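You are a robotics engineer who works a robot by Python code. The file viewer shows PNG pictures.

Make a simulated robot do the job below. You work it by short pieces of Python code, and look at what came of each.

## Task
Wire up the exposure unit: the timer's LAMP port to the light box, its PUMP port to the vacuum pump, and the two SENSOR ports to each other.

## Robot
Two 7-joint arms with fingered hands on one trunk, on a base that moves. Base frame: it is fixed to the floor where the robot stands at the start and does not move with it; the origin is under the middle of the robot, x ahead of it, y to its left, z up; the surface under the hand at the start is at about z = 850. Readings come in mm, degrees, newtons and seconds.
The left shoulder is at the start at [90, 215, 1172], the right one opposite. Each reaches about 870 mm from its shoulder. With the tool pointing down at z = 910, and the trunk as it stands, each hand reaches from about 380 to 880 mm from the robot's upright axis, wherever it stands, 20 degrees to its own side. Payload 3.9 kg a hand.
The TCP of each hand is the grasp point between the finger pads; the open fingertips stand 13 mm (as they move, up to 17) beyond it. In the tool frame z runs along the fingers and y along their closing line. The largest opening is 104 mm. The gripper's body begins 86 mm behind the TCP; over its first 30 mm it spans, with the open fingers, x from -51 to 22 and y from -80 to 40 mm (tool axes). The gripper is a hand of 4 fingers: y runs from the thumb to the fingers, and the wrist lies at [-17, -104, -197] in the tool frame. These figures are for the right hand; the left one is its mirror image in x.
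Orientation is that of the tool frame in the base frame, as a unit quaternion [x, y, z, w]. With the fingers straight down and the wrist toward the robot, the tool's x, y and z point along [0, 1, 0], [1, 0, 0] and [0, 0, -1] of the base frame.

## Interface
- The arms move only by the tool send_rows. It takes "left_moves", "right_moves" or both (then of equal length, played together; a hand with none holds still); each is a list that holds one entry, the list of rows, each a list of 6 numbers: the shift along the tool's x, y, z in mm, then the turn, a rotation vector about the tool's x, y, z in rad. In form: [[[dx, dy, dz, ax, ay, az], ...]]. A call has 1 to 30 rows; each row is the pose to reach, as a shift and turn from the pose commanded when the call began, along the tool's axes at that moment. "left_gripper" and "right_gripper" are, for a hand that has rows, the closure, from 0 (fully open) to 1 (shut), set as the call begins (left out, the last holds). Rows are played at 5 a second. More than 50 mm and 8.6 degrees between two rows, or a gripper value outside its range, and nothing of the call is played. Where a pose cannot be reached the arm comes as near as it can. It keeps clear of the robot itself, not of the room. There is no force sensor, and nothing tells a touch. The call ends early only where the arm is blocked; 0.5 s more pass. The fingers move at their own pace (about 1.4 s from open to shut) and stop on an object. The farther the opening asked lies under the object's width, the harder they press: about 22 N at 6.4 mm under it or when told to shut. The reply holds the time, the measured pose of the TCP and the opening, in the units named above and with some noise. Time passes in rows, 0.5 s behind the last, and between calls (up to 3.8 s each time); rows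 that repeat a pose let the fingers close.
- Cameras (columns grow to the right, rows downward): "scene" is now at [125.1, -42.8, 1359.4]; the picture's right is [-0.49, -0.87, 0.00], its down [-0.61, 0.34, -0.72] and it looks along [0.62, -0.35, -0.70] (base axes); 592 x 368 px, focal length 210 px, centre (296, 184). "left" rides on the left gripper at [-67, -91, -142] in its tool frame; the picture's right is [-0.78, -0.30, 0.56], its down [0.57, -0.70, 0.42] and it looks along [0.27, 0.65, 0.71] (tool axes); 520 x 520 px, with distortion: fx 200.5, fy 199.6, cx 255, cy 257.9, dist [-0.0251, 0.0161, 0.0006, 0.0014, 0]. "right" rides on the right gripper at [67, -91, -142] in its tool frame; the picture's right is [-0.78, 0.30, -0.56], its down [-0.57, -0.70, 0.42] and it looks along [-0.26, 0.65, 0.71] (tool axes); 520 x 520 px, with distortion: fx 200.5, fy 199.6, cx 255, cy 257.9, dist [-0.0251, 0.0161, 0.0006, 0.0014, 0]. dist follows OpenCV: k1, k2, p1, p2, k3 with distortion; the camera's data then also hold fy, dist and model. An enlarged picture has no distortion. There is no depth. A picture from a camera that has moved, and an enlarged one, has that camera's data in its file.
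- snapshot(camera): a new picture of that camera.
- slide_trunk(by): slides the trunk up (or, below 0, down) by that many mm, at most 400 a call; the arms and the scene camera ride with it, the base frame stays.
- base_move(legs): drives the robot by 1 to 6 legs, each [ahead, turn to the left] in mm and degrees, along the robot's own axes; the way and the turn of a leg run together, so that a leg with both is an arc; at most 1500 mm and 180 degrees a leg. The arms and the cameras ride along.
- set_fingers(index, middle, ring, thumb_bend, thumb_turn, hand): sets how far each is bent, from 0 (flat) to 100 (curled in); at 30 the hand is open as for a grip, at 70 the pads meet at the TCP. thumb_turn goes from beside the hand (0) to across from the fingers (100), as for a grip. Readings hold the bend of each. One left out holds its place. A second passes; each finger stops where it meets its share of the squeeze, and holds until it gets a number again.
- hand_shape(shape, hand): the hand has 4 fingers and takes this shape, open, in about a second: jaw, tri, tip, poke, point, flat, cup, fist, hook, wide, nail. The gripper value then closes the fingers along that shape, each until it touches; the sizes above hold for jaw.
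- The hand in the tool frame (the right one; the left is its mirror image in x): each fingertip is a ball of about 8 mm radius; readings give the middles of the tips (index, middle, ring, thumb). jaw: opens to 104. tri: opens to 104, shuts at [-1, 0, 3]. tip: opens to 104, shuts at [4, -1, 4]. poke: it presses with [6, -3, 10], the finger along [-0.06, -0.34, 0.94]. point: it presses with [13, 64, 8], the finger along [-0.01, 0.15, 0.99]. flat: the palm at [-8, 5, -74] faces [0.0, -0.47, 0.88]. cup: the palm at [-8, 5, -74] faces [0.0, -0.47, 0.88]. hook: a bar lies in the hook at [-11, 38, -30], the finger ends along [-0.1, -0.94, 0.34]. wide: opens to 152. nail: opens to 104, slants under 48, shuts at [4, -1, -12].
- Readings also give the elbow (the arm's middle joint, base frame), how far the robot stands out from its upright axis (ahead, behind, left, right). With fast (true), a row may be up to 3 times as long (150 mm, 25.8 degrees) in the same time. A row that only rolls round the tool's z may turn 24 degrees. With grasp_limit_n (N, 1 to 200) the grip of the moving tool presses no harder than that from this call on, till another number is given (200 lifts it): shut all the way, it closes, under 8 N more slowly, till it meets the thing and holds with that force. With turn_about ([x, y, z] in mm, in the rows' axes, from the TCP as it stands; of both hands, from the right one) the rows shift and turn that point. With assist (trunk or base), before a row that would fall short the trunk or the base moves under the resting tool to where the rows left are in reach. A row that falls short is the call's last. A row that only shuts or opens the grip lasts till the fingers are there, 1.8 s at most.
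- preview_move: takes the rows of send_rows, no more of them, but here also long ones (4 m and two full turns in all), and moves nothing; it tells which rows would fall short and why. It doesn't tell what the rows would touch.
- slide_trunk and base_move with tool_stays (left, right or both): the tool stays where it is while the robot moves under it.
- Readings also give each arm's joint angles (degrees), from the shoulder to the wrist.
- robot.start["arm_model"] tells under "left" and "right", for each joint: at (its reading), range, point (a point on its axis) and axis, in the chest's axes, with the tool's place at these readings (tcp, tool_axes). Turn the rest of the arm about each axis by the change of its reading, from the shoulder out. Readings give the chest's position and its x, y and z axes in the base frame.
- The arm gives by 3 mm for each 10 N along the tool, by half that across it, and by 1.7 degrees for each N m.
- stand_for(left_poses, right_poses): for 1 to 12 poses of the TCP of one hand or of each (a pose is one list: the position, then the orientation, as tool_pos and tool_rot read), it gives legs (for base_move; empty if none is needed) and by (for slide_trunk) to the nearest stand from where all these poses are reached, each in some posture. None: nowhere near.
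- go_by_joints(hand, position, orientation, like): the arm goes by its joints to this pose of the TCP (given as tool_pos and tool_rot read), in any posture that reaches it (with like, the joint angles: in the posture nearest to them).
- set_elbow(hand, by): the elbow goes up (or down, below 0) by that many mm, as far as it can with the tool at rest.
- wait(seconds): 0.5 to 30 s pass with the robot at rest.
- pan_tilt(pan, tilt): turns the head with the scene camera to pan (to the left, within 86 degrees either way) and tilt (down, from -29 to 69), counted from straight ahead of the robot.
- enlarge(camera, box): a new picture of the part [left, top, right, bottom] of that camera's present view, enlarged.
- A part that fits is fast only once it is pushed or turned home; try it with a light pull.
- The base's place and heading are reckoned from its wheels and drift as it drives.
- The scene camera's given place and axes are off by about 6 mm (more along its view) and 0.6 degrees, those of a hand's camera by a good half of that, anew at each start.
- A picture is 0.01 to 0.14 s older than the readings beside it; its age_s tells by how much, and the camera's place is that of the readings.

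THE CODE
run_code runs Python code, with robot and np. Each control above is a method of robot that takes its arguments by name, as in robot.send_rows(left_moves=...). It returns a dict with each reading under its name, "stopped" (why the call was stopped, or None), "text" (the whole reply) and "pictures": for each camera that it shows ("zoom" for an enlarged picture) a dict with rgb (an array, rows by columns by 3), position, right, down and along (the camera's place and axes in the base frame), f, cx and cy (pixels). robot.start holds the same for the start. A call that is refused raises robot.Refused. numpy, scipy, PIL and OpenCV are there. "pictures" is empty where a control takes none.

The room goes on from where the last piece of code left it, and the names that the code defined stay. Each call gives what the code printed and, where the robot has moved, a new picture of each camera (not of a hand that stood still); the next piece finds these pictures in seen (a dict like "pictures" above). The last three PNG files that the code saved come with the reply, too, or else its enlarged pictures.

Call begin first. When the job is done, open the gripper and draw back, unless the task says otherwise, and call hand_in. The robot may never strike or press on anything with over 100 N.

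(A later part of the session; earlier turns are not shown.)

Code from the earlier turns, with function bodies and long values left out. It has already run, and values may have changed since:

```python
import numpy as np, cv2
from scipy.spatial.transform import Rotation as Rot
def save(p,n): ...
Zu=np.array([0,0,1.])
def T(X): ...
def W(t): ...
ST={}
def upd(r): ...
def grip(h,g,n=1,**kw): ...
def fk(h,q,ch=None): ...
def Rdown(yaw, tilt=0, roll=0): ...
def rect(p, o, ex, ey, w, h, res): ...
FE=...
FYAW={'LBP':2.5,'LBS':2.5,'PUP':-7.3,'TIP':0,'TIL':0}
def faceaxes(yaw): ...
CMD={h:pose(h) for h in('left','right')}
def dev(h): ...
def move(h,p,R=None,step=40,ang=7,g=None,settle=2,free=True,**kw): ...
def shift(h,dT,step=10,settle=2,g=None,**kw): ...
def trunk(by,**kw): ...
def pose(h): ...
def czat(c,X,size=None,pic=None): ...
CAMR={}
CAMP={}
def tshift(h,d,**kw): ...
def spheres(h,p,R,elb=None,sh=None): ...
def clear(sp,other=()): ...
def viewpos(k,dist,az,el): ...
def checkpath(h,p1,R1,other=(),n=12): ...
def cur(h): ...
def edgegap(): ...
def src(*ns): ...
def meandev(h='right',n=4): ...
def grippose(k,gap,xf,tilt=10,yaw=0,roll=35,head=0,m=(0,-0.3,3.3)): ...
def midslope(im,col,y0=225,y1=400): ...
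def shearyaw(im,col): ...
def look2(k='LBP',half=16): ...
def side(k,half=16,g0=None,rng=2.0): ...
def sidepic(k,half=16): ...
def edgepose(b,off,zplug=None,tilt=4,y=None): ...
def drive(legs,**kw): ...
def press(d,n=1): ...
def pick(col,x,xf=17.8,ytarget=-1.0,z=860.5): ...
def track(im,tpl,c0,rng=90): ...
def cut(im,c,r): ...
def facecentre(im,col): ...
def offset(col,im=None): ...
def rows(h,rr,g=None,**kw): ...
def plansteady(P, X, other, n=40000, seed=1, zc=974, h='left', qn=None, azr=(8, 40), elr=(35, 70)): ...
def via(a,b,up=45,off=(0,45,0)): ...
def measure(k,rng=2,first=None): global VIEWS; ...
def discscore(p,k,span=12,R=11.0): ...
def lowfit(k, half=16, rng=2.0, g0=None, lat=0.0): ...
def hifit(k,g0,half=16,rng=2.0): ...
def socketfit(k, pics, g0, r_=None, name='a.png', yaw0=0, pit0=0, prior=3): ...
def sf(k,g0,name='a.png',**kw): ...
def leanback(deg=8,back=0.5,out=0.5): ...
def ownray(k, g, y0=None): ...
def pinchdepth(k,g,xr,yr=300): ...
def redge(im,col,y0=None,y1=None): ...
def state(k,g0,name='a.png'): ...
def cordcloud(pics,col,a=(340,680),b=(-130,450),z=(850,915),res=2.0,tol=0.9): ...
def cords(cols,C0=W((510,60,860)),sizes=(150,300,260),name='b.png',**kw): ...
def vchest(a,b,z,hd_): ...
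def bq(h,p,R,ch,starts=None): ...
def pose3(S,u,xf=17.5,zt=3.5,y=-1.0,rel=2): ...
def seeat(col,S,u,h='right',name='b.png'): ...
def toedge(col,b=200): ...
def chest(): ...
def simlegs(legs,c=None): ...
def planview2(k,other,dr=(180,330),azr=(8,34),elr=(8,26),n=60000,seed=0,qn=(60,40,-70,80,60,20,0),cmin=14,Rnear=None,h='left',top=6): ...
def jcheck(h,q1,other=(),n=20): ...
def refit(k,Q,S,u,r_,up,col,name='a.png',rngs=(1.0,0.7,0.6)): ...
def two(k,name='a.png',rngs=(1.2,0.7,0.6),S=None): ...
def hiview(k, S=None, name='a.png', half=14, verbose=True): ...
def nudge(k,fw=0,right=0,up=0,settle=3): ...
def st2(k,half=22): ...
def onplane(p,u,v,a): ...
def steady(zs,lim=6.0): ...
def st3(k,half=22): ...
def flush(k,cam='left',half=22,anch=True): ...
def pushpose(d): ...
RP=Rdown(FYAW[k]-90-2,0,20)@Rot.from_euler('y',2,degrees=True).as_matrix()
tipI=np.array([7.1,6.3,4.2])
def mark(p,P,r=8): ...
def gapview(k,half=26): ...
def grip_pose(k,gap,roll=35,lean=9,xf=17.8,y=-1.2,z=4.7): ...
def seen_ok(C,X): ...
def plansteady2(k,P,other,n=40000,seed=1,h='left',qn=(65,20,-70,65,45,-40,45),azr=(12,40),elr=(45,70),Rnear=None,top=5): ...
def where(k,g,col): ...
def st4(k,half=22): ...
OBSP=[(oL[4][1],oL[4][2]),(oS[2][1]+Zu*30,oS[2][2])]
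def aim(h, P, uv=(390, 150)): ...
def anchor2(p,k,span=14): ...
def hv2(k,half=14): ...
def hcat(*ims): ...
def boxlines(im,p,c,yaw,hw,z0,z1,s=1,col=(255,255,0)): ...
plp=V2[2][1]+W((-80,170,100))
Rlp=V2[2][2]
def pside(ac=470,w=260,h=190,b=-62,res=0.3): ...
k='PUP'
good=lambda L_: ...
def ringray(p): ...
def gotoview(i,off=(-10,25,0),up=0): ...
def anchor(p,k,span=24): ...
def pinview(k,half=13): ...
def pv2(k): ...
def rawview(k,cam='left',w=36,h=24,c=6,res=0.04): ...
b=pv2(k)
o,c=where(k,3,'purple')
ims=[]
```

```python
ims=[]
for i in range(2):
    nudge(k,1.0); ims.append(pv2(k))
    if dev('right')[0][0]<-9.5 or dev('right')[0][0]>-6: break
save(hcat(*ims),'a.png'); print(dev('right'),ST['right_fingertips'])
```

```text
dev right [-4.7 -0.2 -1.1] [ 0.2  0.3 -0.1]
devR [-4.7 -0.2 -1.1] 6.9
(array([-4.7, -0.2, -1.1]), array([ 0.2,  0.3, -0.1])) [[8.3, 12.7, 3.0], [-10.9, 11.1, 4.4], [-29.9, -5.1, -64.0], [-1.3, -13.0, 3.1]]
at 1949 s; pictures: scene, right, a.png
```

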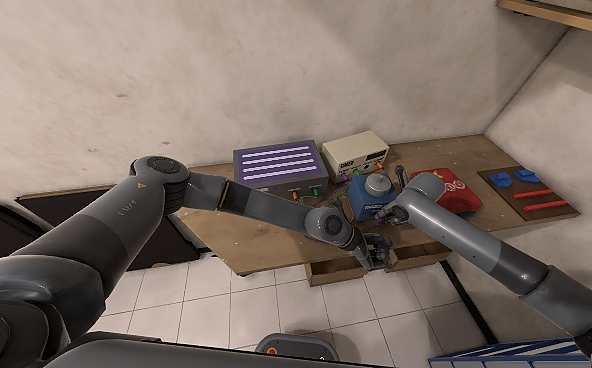

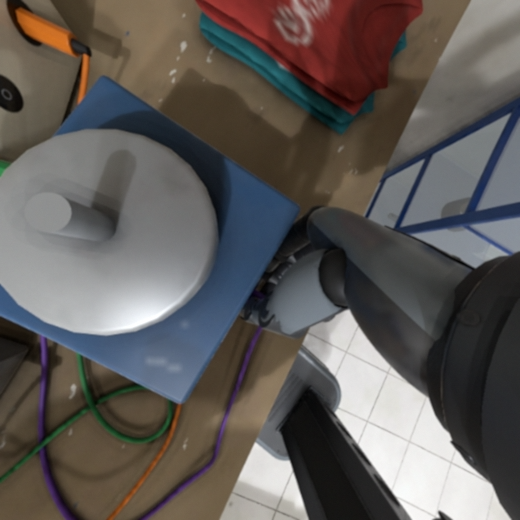

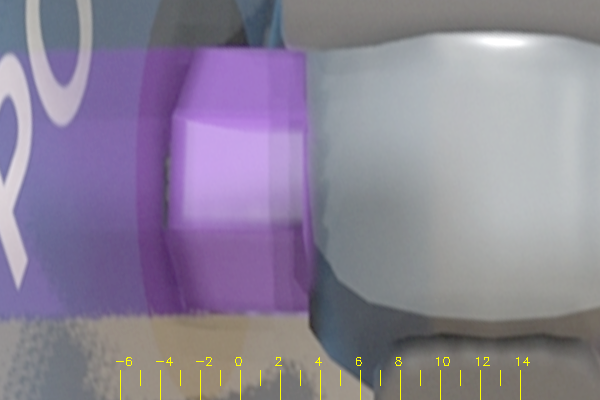

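```python
ims=[]
nudge(k,1.2); ims.append(pv2(k))
nudge(k,-3); nudge(k,-2.2); ims.append(pv2(k))
nudge(k,-1.5); ims.append(pv2(k))
save(hcat(*ims),'a.png')
```

```text
dev right [-5.7 -0.  -1. ] [ 0.3  0.3 -0.1]
devR [-5.7 -0.  -1. ] 6.9
devR [-1.9 -0.6  0.1] 6.9
devR [-0.5 -0.6  0.3] 6.6
at 1953 s; pictures: scene, a.png
```

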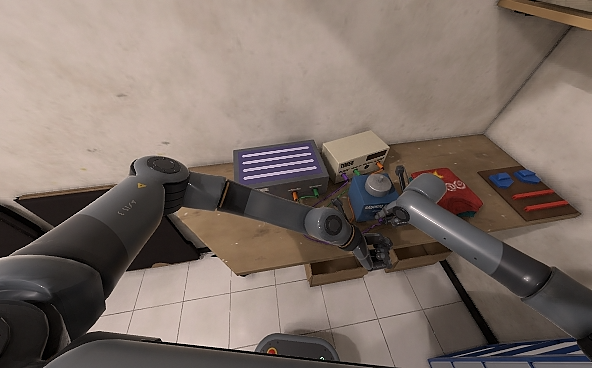

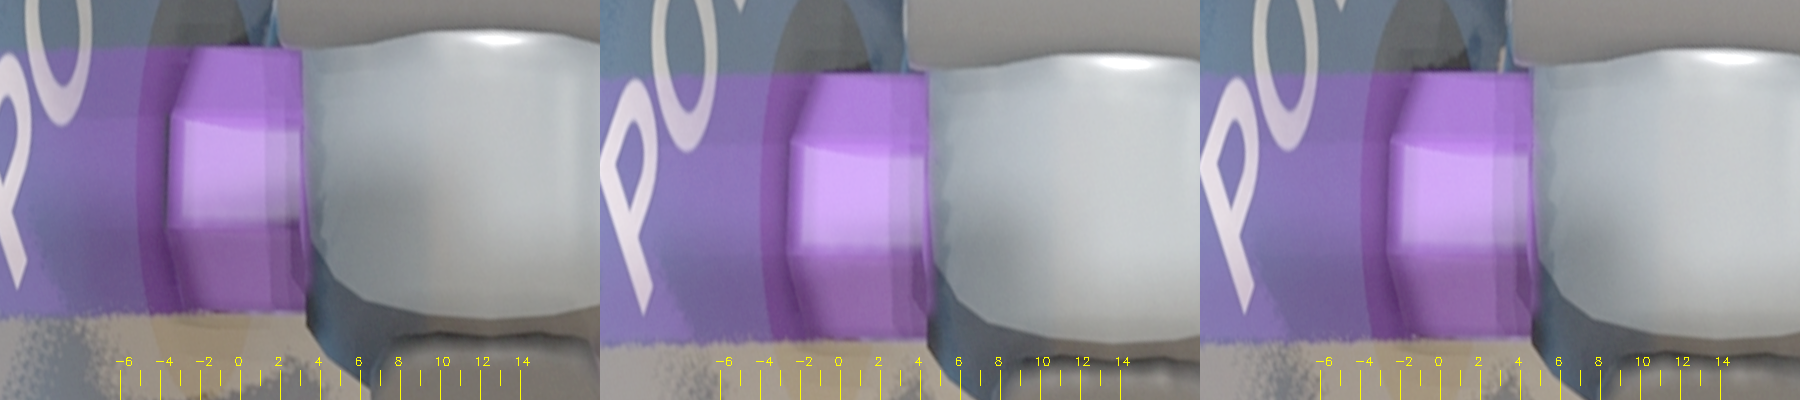

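```python
nudge(k,-1.3); a=pv2(k); nudge(k,1.0)
rows('right',[[0]*6]*2,None,grasp_limit_n=3); grip('right',0.78,n=4)
tshift('right',(-3,0,-3),step=2); tshift('right',(-8,0,-35),step=8)
b=flush(k,anch=False); save(hcat(a,b),'a.png'); print(dev('right'))
```

```text
devR [ 0.6 -0.7  0.3] 6.6
PUP ray.n 0.28
(array([0. , 0.4, 0.2]), array([ 0.2,  0.1, -0. ]))
at 1960 s; pictures: scene, right, a.png
```

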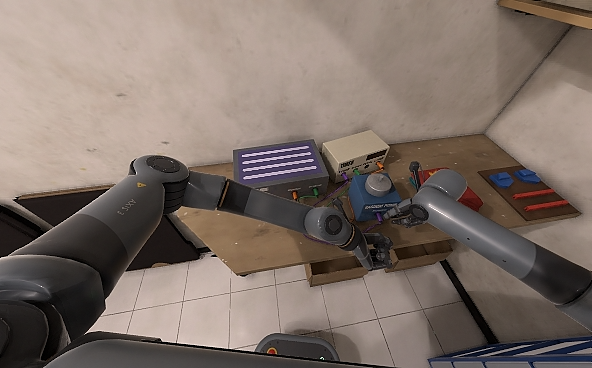

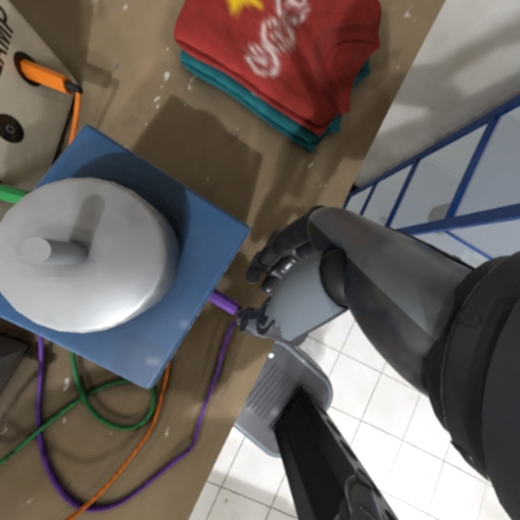

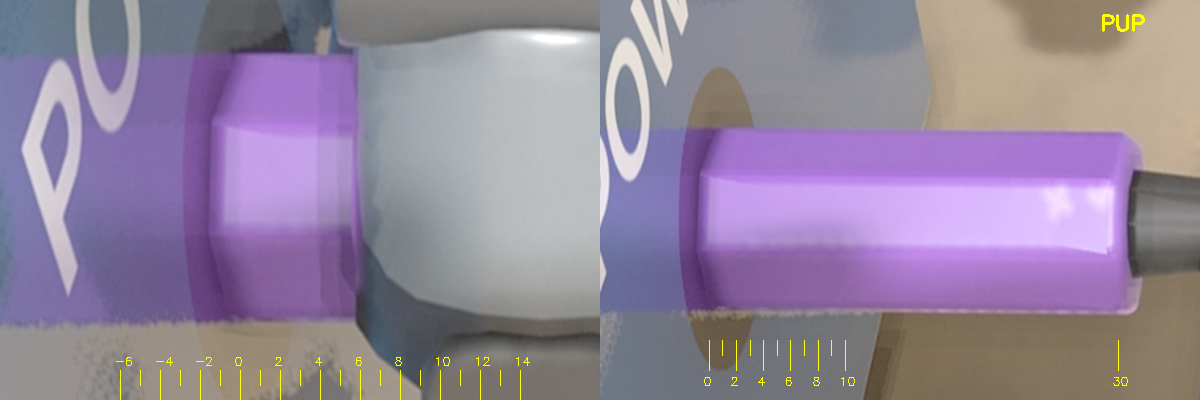

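```python
shift('right',(-25,-30,60),step=15); shift('right',(-10,-110,40),step=25); print(T(pose('right')[0]),ST['right_joint angles'])
Rv=OBSP[1][1]
def viewfor(k,dist,az,el,uv=(400,170)):
    C=viewpos(k,dist,az,el); R=Rot.from_euler('z',FYAW[k]-FYAW['PUP'],degrees=True).as_matrix()@Rv
    dc=np.array([(uv[0]-255)/200,(uv[1]-258)/200,1.]); d0=R@CAMR['left']@dc; d0/=np.linalg.norm(d0); d1=W(FE[k])-C; d1/=np.linalg.norm(d1)
    ax=np.cross(d0,d1); R=Rot.from_rotvec(ax/np.linalg.norm(ax)*np.arccos(d0@d1)).as_matrix()@R; return C-R@CAMP['left'],R
def edgeon(k,cam='left'):
    n,ex=faceaxes(FYAW[k]); X=W(FE[k]); q=czat(cam,X-n*15)
    d=X-q['position']; d/=np.linalg.norm(d); e2=np.cross(d,n); e2/=np.linalg.norm(e2); e2*=-np.sign(e2[2])
    im=rect(q,X-n*15,-n,e2,54,26,0.07); im=np.clip(255*(im/255.)**0.6*1.1,0,255).astype(np.uint8).copy()
    cv2.putText(im,'%s %.2f'%(k,d@n),(600,30),0,0.7,(255,255,0),2); return im
EV={}
v=viewfor('PUP',220,6,46); c=checkpath('left',*v,cur('right')); print(T(v[0]),c)
if c[0]>20 and c[1]>30 and c[3]<1: move('left',*v,step=20,settle=3); EV['PUP']=edgeon('PUP')
v=viewfor('LBS',240,6,46); c=checkpath('left',*v,cur('right')); print(T(v[0]),c)
if c[0]>20 and c[1]>30 and c[3]<1: move('left',*v,step=30,settle=3); EV['LBS']=edgeon('LBS'); EV['LBP']=edgeon('LBP')
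save(np.vstack(list(EV.values())),'a.png')
```

```text
[ 379.4 -281.7 1028.5] [8.4, 85.1, -16.9, 109.7, 78.5, -74.4, 106.9]
[326.  -84.8 994.2] [ 84. 176.  49.   0.]
[ 461.8  105.5 1008.5] [ 71. 189.  51.   0.]
dev left [-5.6  0.5  1.3] [ 0.2 -0.1 -0.2]
at 1967 s; pictures: scene, right, left, a.png
```

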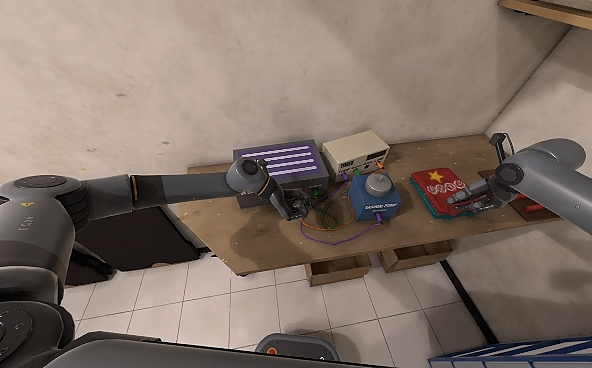

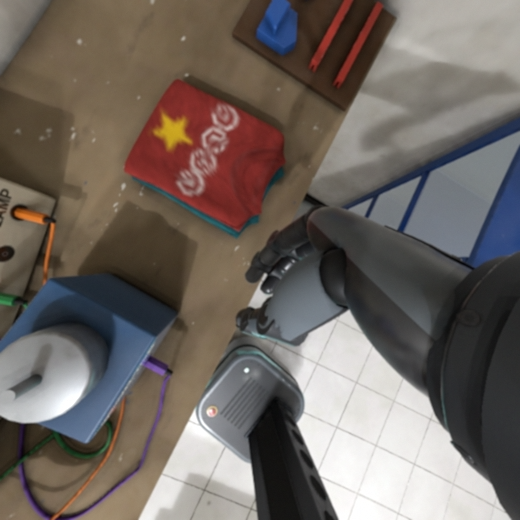

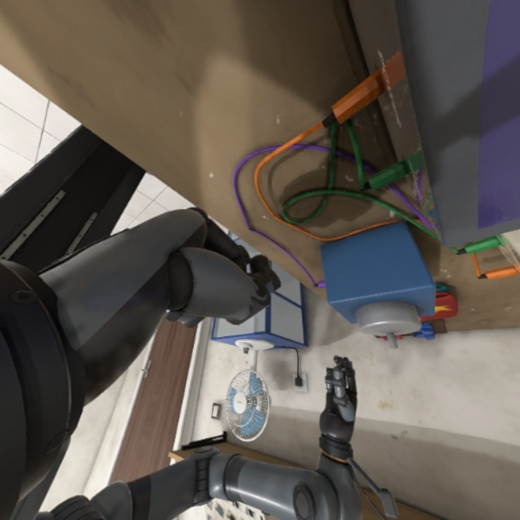

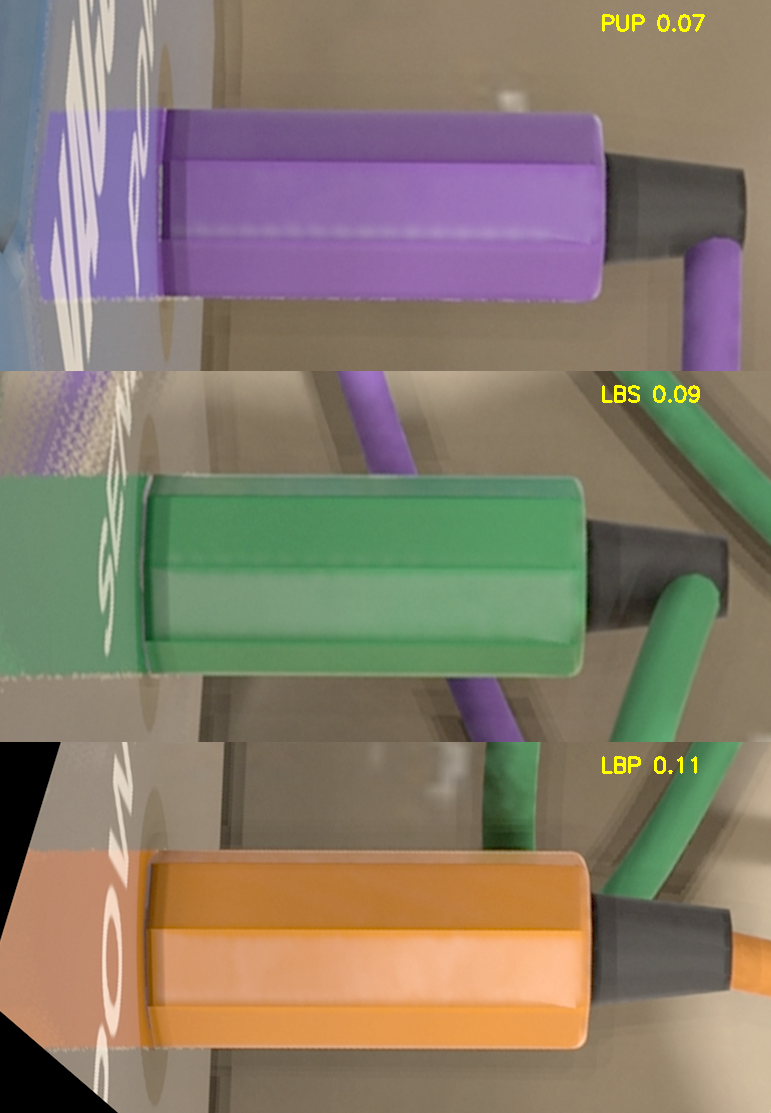

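```python
upd(robot.wait(seconds=0.6)); print(dev('left'),ST['left_joint angles'])
v=viewfor('TIS',290,8,60); w=(CMD['left'][0]+Zu*80,CMD['left'][1]); print(T(v[0]),checkpath('left',*w,cur('right')))
move('left',*w,step=30,settle=1); c=checkpath('left',*v,cur('right')); print(c)
if c[0]>20 and c[1]>30 and c[3]<1:
    move('left',*v,step=30,settle=4)
    for k_ in ('TIP','TIS','TIL'): EV[k_]=edgeon(k_)
    save(np.vstack([EV[k_] for k_ in ('TIP','TIS','TIL')]),'a.png')
```

```text
(array([-3.9, -0.1,  0.9]), array([ 0.1, -0. , -0.3])) [54.6, 57.8, -82.5, 94.1, -42.4, 40.6, -62.9]
[ 525.8 -111.7 1061.1] [ 91. 365.  43.   0.]
[ 18. 181.  41.   0.]
at 1969 s; pictures: scene, left
```

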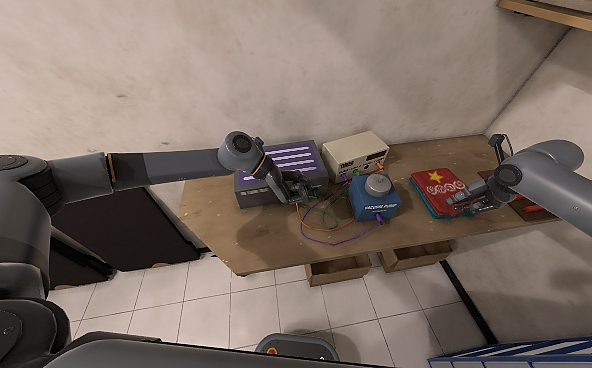

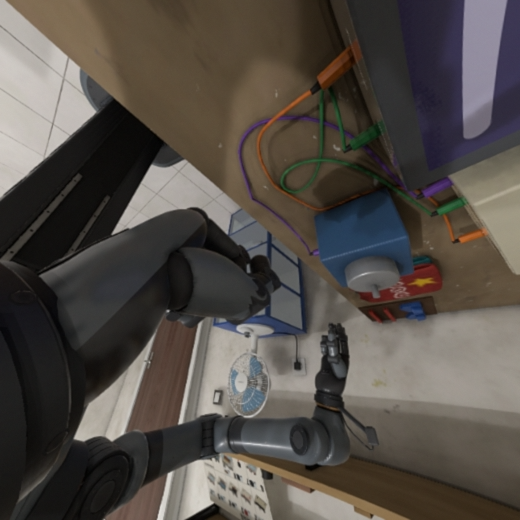

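```python
v=viewfor('TIS',315,10,58); c=checkpath('left',*v,cur('right')); print(T(v[0]),c)
if c[0]>28 and c[1]>30 and c[3]<1:
    move('left',*v,step=25,settle=4)
    for k_ in ('TIP','TIS','TIL'): EV[k_]=edgeon(k_)
    save(np.vstack([EV[k_] for k_ in ('TIP','TIS','TIL')]),'a.png')
```

```text
[ 516.4  -96.7 1078.5] [ 41. 190.  45.   0.]
at 1972 s; pictures: scene, left, a.png
```

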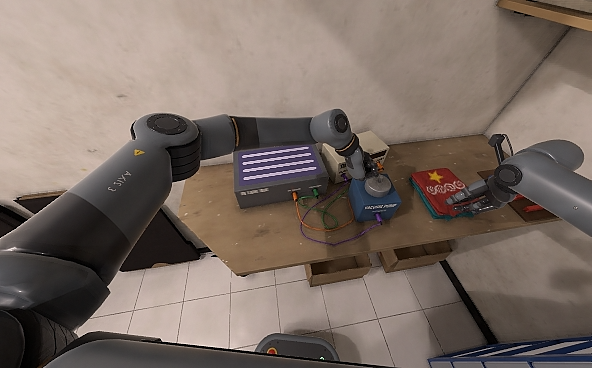

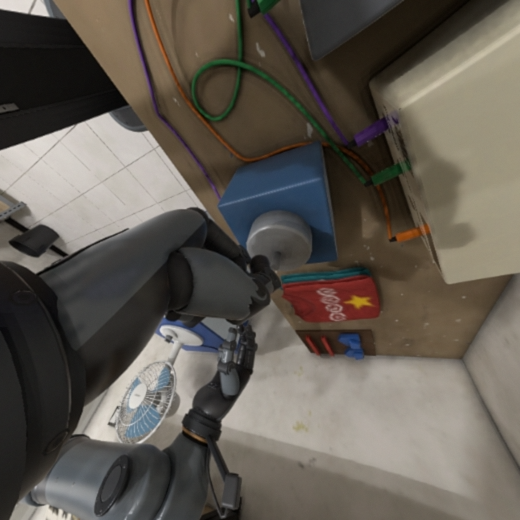

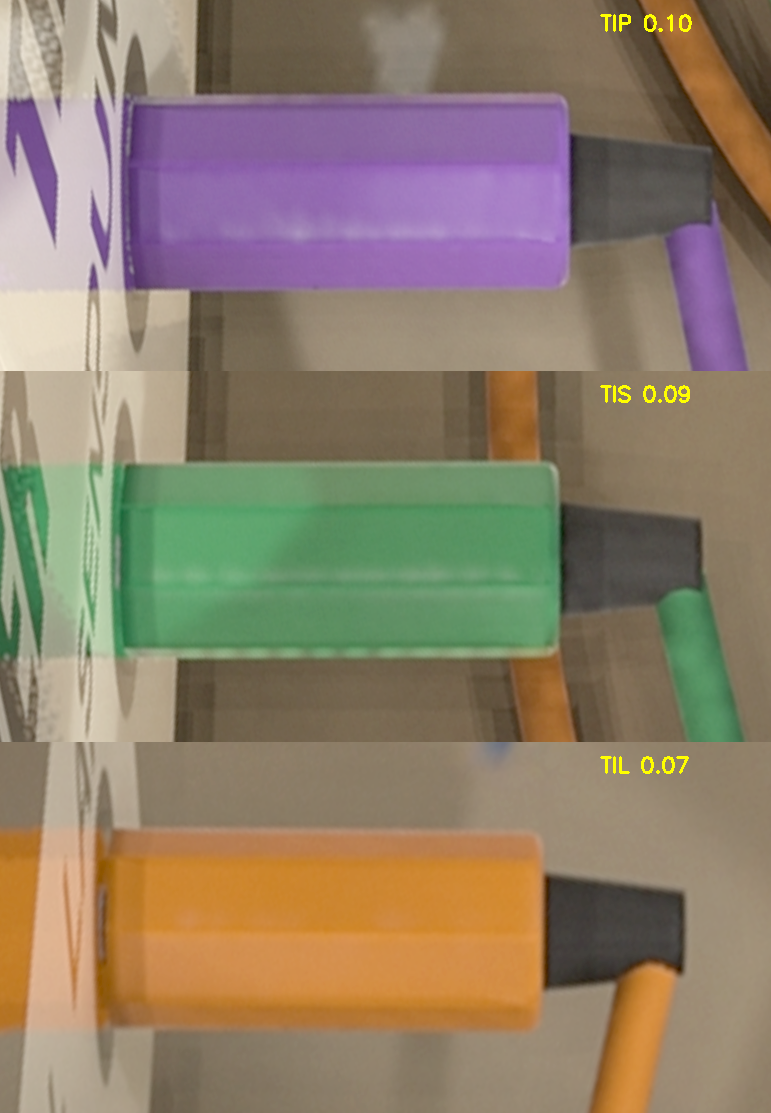

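```python
def gapzoom(k,cam='left'):
    n,ex=faceaxes(FYAW[k]); X=W(FE[k]); ims=[]
    for i in range(3):
        q=czat(cam,X-n*10)
        d=X-q['position']; d/=np.linalg.norm(d); e2=np.cross(d,n); e2/=np.linalg.norm(e2); e2*=-np.sign(e2[2])
        ims.append(rect(q,X+n*1,-n,e2,16,26,0.04).astype(np.float32))
    im=np.mean(ims,0); im=np.clip(255*(im/255.)**0.6*1.1,0,255).astype(np.uint8).copy()
    cv2.putText(im,'%s %.2f'%(k,d@n),(250,30),0,0.6,(255,255,0),2); cv2.line(im,(300,60),(325,60),(255,255,0),2); return im
v=viewfor('TIL',270,6,62); c=checkpath('left',*v,cur('right')); print(T(v[0]),c)
ims=[gapzoom('TIS')]
if c[0]>28 and c[1]>30 and c[3]<1 and c[2]>10:
    move('left',*v,step=25,settle=4)
ims+=[gapzoom('TIL'),gapzoom('TIS')]
save(hcat(*ims),'a.png')
```

```text
[ 557.6 -234.4 1047. ] [  5. 118.   0.  50.]
at 1972 s; pictures: a.png
```

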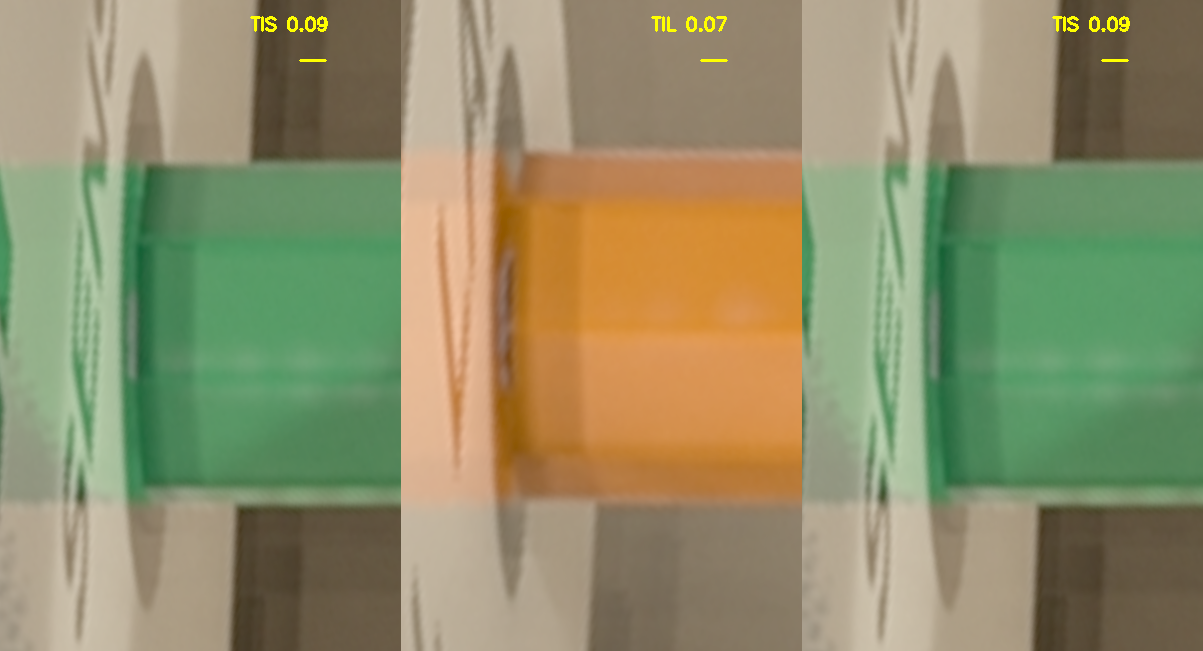

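```python
print('RP x,y,z',T(RP[:,0]).round(2).tolist(),np.round(T(RP[:,1]),2).tolist(),np.round(T(RP[:,2]),2).tolist(),tipI)
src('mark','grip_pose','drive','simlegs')
k='TIL'; n,ex=faceaxes(FYAW[k]); X=W(FE[k])
Rt_=Rot.from_euler('z',12.7-2.1,degrees=True).as_matrix()@RP; p_=X-n*49-Rt_@tipI
c0,Rc0=chest()
for dz in (0,-60,-120):
    e,m,q=bq('right',p_,Rt_,(c0+Zu*dz,Rc0)); print(dz,round(e,1),round(m),q.round(),clear(spheres('right',p_,Rt_,fk('right',q,(c0+Zu*dz,Rc0))[2][3])[1:]))
```

```text
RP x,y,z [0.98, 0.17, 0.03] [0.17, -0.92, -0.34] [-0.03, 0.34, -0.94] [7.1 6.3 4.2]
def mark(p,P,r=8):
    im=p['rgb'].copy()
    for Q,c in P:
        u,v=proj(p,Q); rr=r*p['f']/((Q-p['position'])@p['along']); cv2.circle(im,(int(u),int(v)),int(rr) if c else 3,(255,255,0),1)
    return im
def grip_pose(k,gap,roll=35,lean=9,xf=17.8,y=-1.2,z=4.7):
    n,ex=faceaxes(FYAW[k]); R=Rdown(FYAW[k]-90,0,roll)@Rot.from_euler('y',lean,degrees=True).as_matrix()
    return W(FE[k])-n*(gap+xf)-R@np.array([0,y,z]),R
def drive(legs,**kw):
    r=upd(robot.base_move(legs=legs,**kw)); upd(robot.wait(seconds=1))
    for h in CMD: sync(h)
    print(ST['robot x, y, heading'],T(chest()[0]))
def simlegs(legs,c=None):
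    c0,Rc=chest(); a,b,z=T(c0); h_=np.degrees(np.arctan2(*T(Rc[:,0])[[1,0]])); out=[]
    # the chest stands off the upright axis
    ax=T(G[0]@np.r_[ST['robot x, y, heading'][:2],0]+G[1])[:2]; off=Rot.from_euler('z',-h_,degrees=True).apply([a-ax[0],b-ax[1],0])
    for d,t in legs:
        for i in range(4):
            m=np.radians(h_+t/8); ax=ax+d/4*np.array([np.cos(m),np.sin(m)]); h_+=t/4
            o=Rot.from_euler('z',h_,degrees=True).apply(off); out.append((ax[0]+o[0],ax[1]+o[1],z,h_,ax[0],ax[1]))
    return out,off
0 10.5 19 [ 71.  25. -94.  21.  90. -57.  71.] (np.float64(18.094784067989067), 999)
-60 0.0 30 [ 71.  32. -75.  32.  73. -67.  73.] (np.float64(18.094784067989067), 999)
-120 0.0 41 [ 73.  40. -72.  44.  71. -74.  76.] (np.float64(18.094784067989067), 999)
at 1972 s; pictures: none, as the robot has not moved
```

```python
w=(CMD['left'][0]+W((-40,200,30)),CMD['left'][1]); c=checkpath('left',*w,cur('right')); print(c)
if c[0]>28 and c[3]<1: move('left',*w,step=35,settle=0)
c=checkpath('left',plp+Zu*40,Rlp,cur('right')); print(c)
if c[0]>28 and c[3]<1: move('left',plp+Zu*40,Rlp,step=40,settle=1)
shift('right',(40,10,60),step=25); grip('right',1.0,n=7,grasp_limit_n=200); print(ST['right_fingertips'])
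trunk(-120,tool_stays='right'); print(T(pose('right')[0]),T(pose('left')[0]),ST['right_joint angles'])
Rt_=Rdown(12.7-90,0,20)@Rot.from_euler('y',9,degrees=True).as_matrix(); tipI=np.array(ST['right_fingertips'][0]); RP=Rt_
for d,up in ((75,150),(65,60),(58,0),(49,0)):
    p_=pushpose(d)+Zu*up; e,m,q=bq('right',p_,RP,chest()); print(d,up,T(p_),round(e,1),round(m),q.round(),clear(spheres('right',p_,RP,fk('right',q)[2][3])))
print(checkpath('right',pushpose(75)+Zu*150,RP,cur('left')))
```

```text
[ 52. 203.  39.   0.]
dev left [1.6 1.1 4.5] [-0.2  0.   0.1]
[144. 400.  18.   0.]
[[6.9, 5.3, 4.5], [-11.1, 0.4, 2.2], [-30.2, -5.2, -63.6], [0.0, -1.6, 1.1]]
chest [ -10.7  255.4 1191.1]
[ 418.7 -269.8 1087.5] [ 611.2  525.5 1042.8] [33.8, 85.1, -14.9, 104.5, 88.5, -98.2, 108.3]
75 150 [ 604.8 -244.5 1053.4] 0.0 29 [ 79.  59. -67.  69.  75. -86.  93.] (np.float64(88.83895697069778), 999)
65 60 [ 614.6 -242.3  963.4] 0.0 36 [ 72.  54. -68.  66.  71. -79.  95.] (np.float64(32.851732465631684), 999)
58 0 [ 621.4 -240.8  903.4] 0.0 41 [ 67.  48. -67.  60.  67. -74.  94.] (np.float64(19.318054069344583), 999)
49 0 [ 630.2 -238.8  903.4] 0.0 42 [ 69.  46. -69.  56.  68. -73.  93.] (np.float64(21.63696883534044), 999)
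[ 88. 673.  14.   0.]
at 1984 s; pictures: scene, right, left
```

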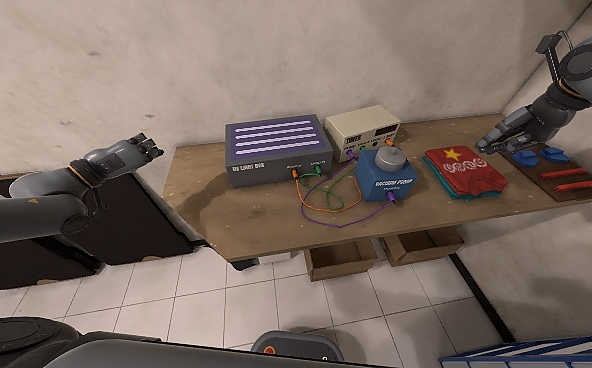

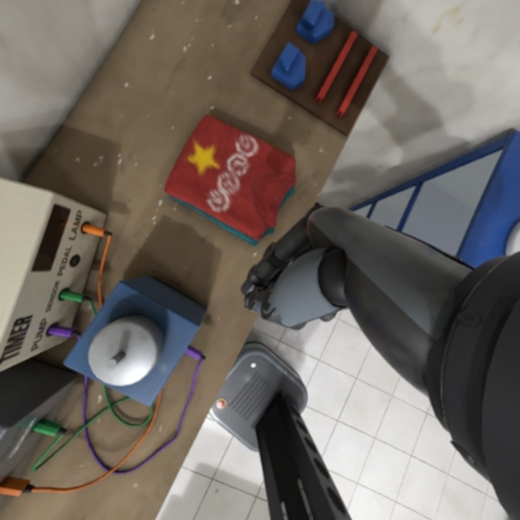

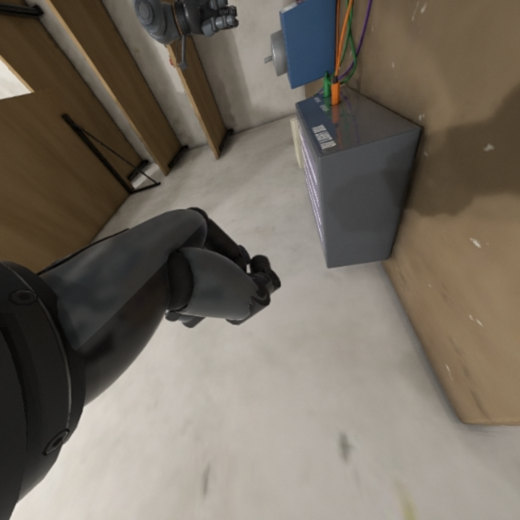

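```python
move('right',pushpose(75)+Zu*150,RP,step=30,settle=0); move('right',pushpose(66)+Zu*50,RP,step=20,settle=1); print(ST['right_joint angles'],dev('right'))
move('right',pushpose(60),RP,step=8,settle=3); print(ST['right_joint angles'],dev('right'))
def tailviews():
    p,R=pose('right'); tip=p+R@np.array(ST['right_fingertips'][0]); out=[]
    for cam in ('right','left','scene'):
        z=czat(cam,X-n*30,100 if cam=='right' else None)
        if z is None: continue
        out.append(cv2.resize(mark(z,[(tip,1),(X-n*41,0),(X,0)]),None,fx=520/z['rgb'].shape[0],fy=520/z['rgb'].shape[0]))
    return hcat(*out)
save(tailviews(),'a.png'); save(gapzoom('TIL','right'),'b.png')
```

```text
[61.7, 47.0, -48.4, 63.5, 55.1, -85.4, 90.8] (array([1.1, 0.2, 1.3]), array([ 0. , -0.1, -0.1]))
[59.5, 43.1, -50.0, 58.4, 52.9, -79.9, 90.4] (array([ 0.3, -0.1, -0.5]), array([-0. , -0. , -0.1]))
at 1991 s; pictures: scene, right, a.png, b.png
```

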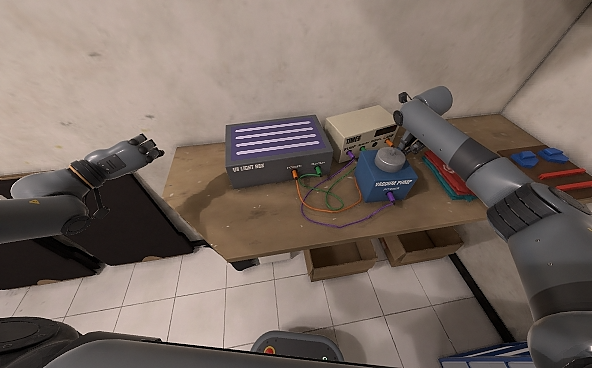

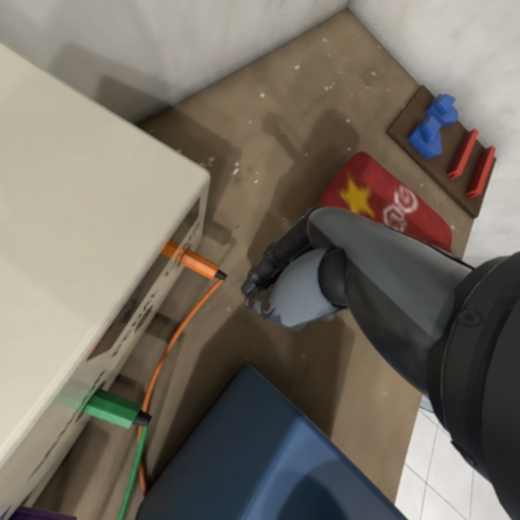

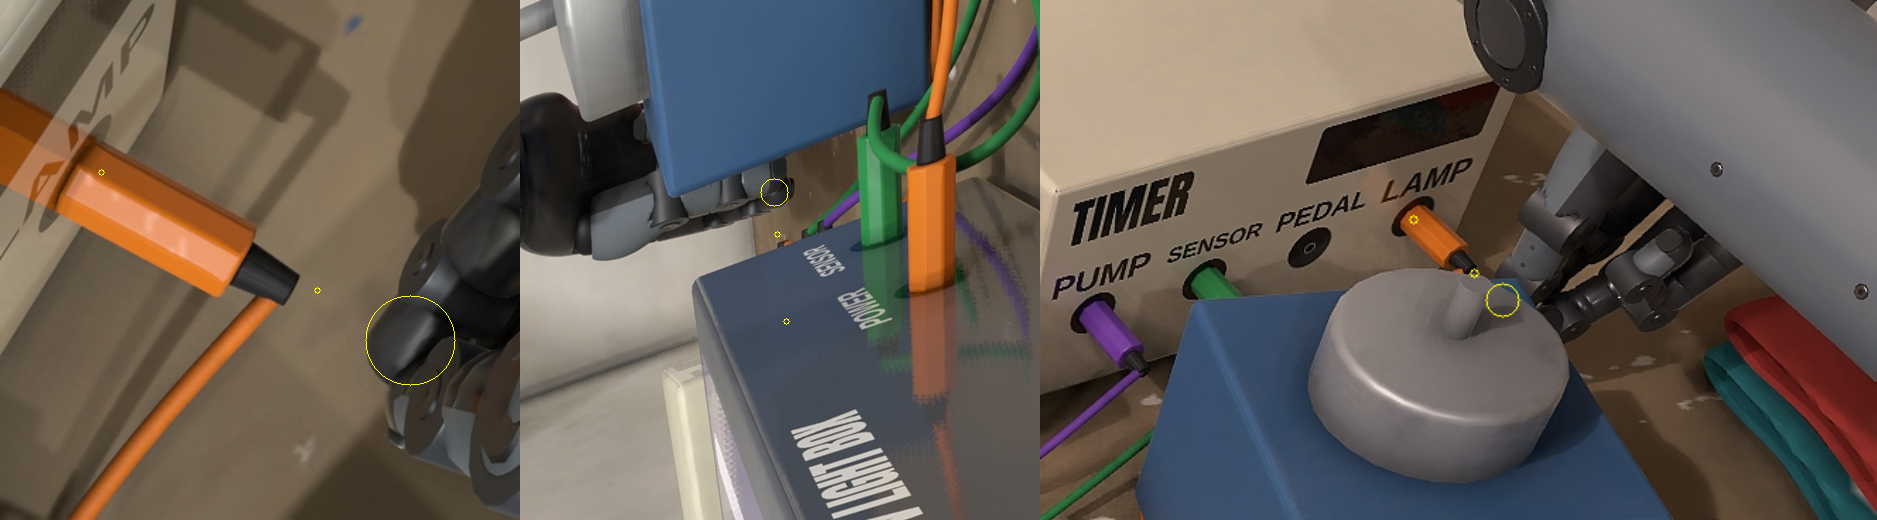

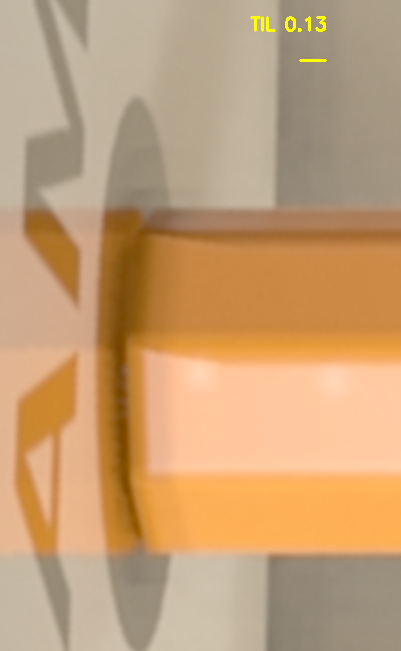

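```python
nudge(k,6,-2.4,-0.6); nudge(k,6.5)
def own(k):
    z=czat('right',X-n*22,100); return rect(z,X-n*24,-n,-ex,70,30,0.08)
a=own(k); print(dev('right')[0]); save(np.clip(255*(a/255.)**0.6,0,255).astype(np.uint8),'a.png')
```

```text
[-0.5 -0.1 -2.9]
at 1994 s; pictures: scene, right, a.png
```

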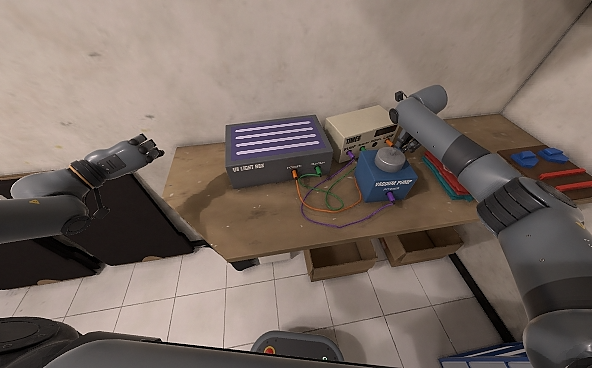

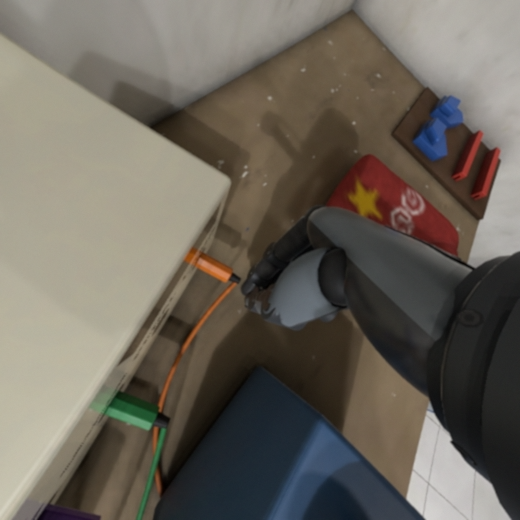

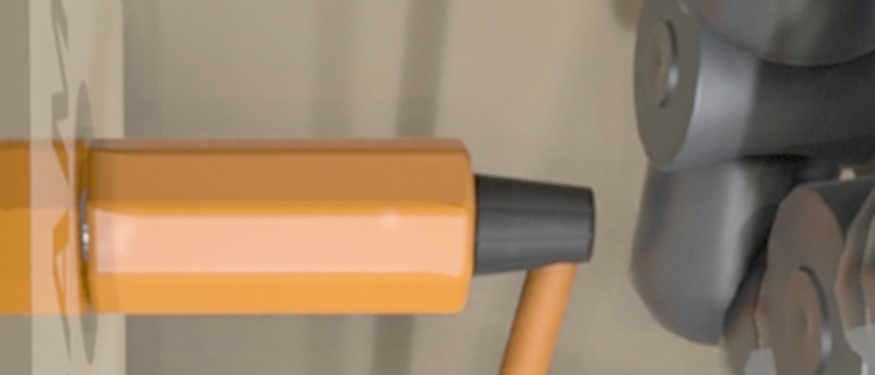

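```python
ims=[]
nudge(k,2.5,1.0,1.0)
for i in range(4):
    ims.append(own(k)[60:330]); print(dev('right')[0],ST['right_fingertips'][0])
    if i<3: nudge(k,1.3)
save(np.clip(255*(np.vstack(ims)/255.)**0.6,0,255).astype(np.uint8),'a.png')
```

```text
[-0.5  1.3 -0.9] [6.9, 5.3, 4.5]
[-0.7  0.4 -1.7] [6.9, 5.3, 4.5]
[-2.  -1.   0.5] [6.9, 5.3, 4.5]
[-2.7 -1.4  0.4] [6.9, 5.3, 4.5]
at 1998 s; pictures: scene, right, a.png
```

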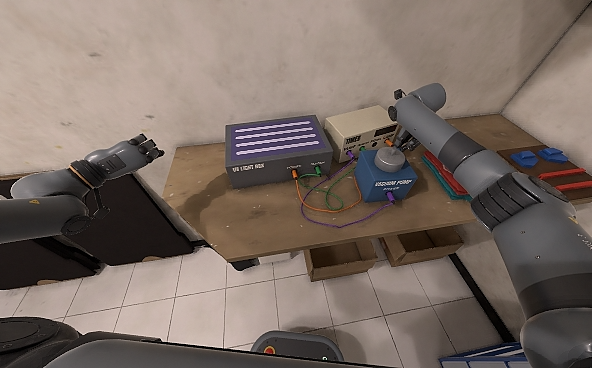

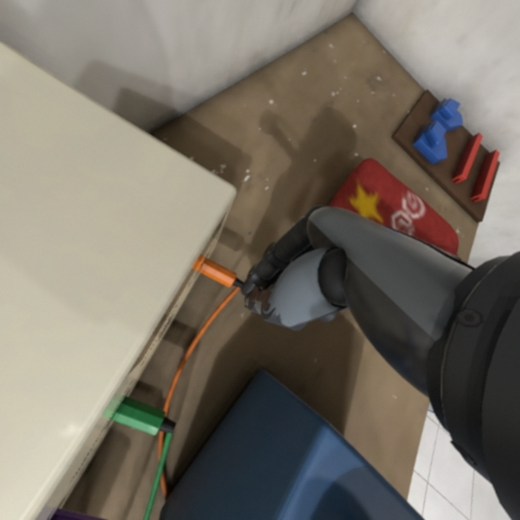

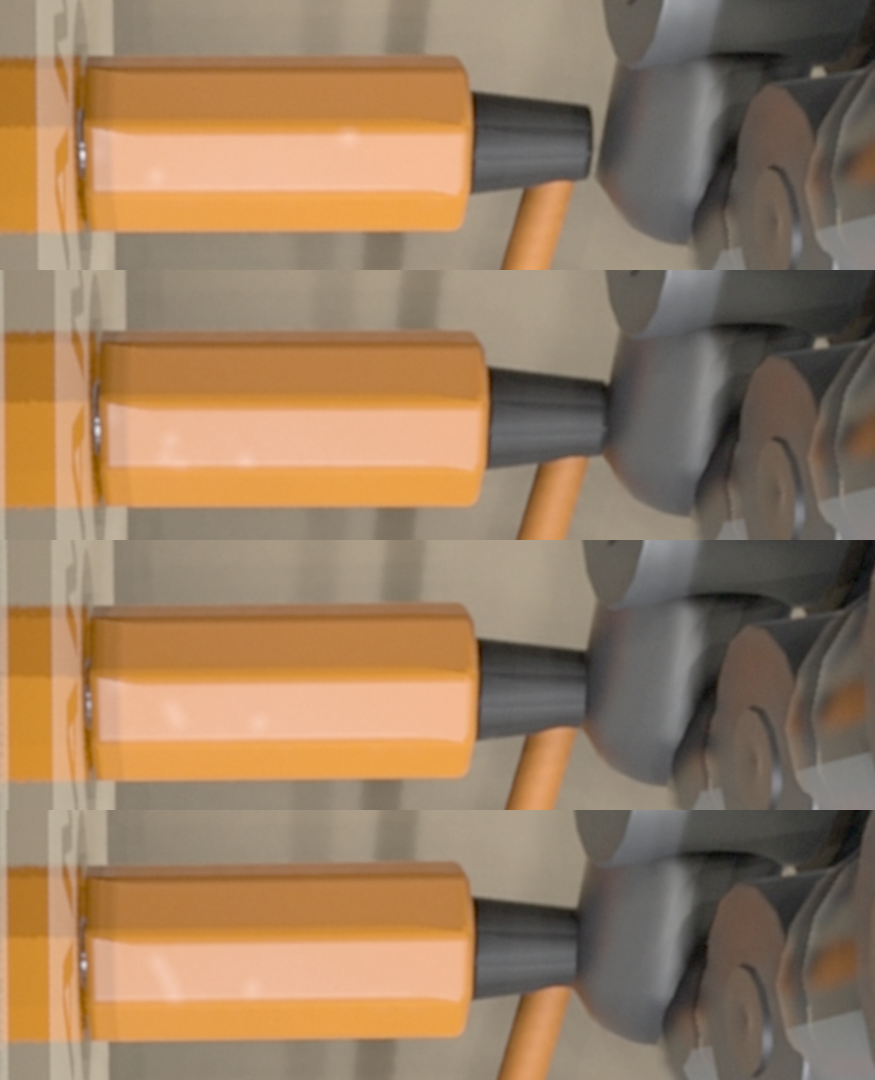

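```python
ims=[gapzoom('TIL','right')]
for i in range(3):
    nudge(k,1.0,-0.2,0); print(dev('right')[0]); ims.append(gapzoom('TIL','right'))
    if dev('right')[0][0]<-4.8: break
save(hcat(*ims),'a.png'); save(np.clip(255*(own(k)/255.)**0.6,0,255).astype(np.uint8),'b.png')
```

```text
[-2.6 -1.3 -0.3]
[-3.4 -1.5 -0.4]
dev right [-4.  -2.4 -0.7] [-0.2  0.5  0.2]
[-4.  -2.4 -0.7]
at 2001 s; pictures: scene, a.png, b.png
```

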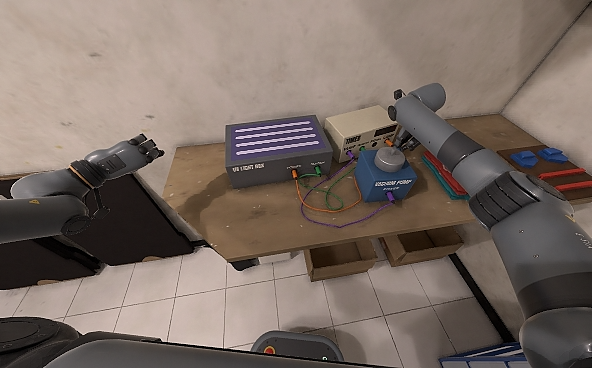

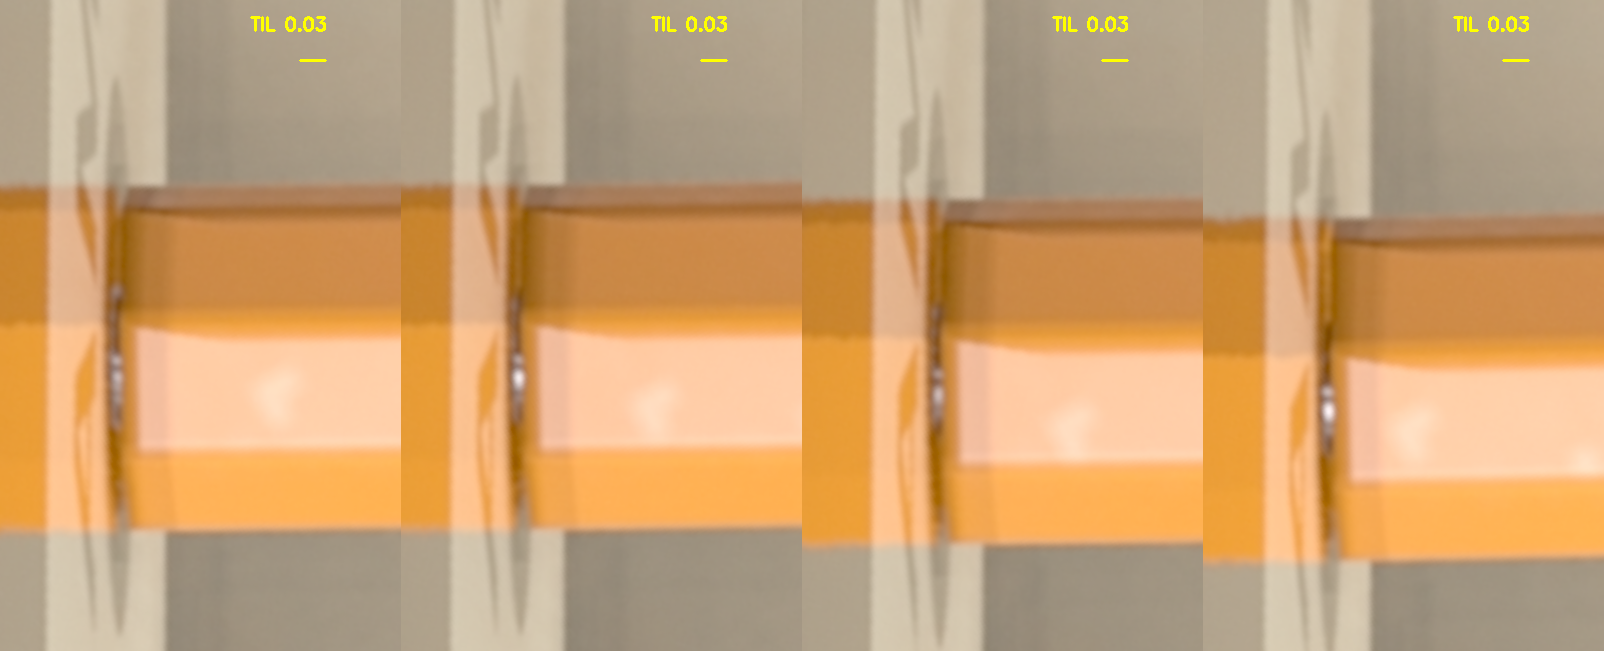

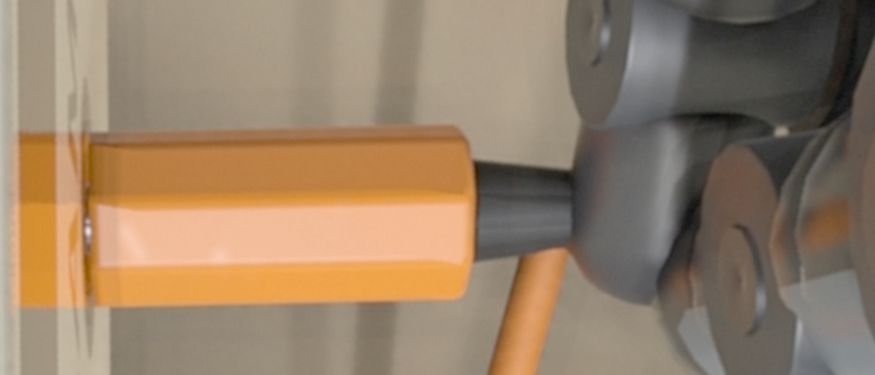

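```python
nudge(k,-4); nudge(k,-5); a=gapzoom('TIL','right'); b=np.clip(255*(own(k)/255.)**0.6,0,255).astype(np.uint8); print(dev('right')[0])
c=edgeon('TIS','right'); d=edgeon('TIP','right') if czat('right',W(FE['TIP'])) is not None else c*0
save(hcat(a,b),'a.png'); save(np.vstack([c,d]),'b.png')
```

```text
[-0.8  0.2  0.7]
at 2003 s; pictures: scene, right, a.png, b.png
```

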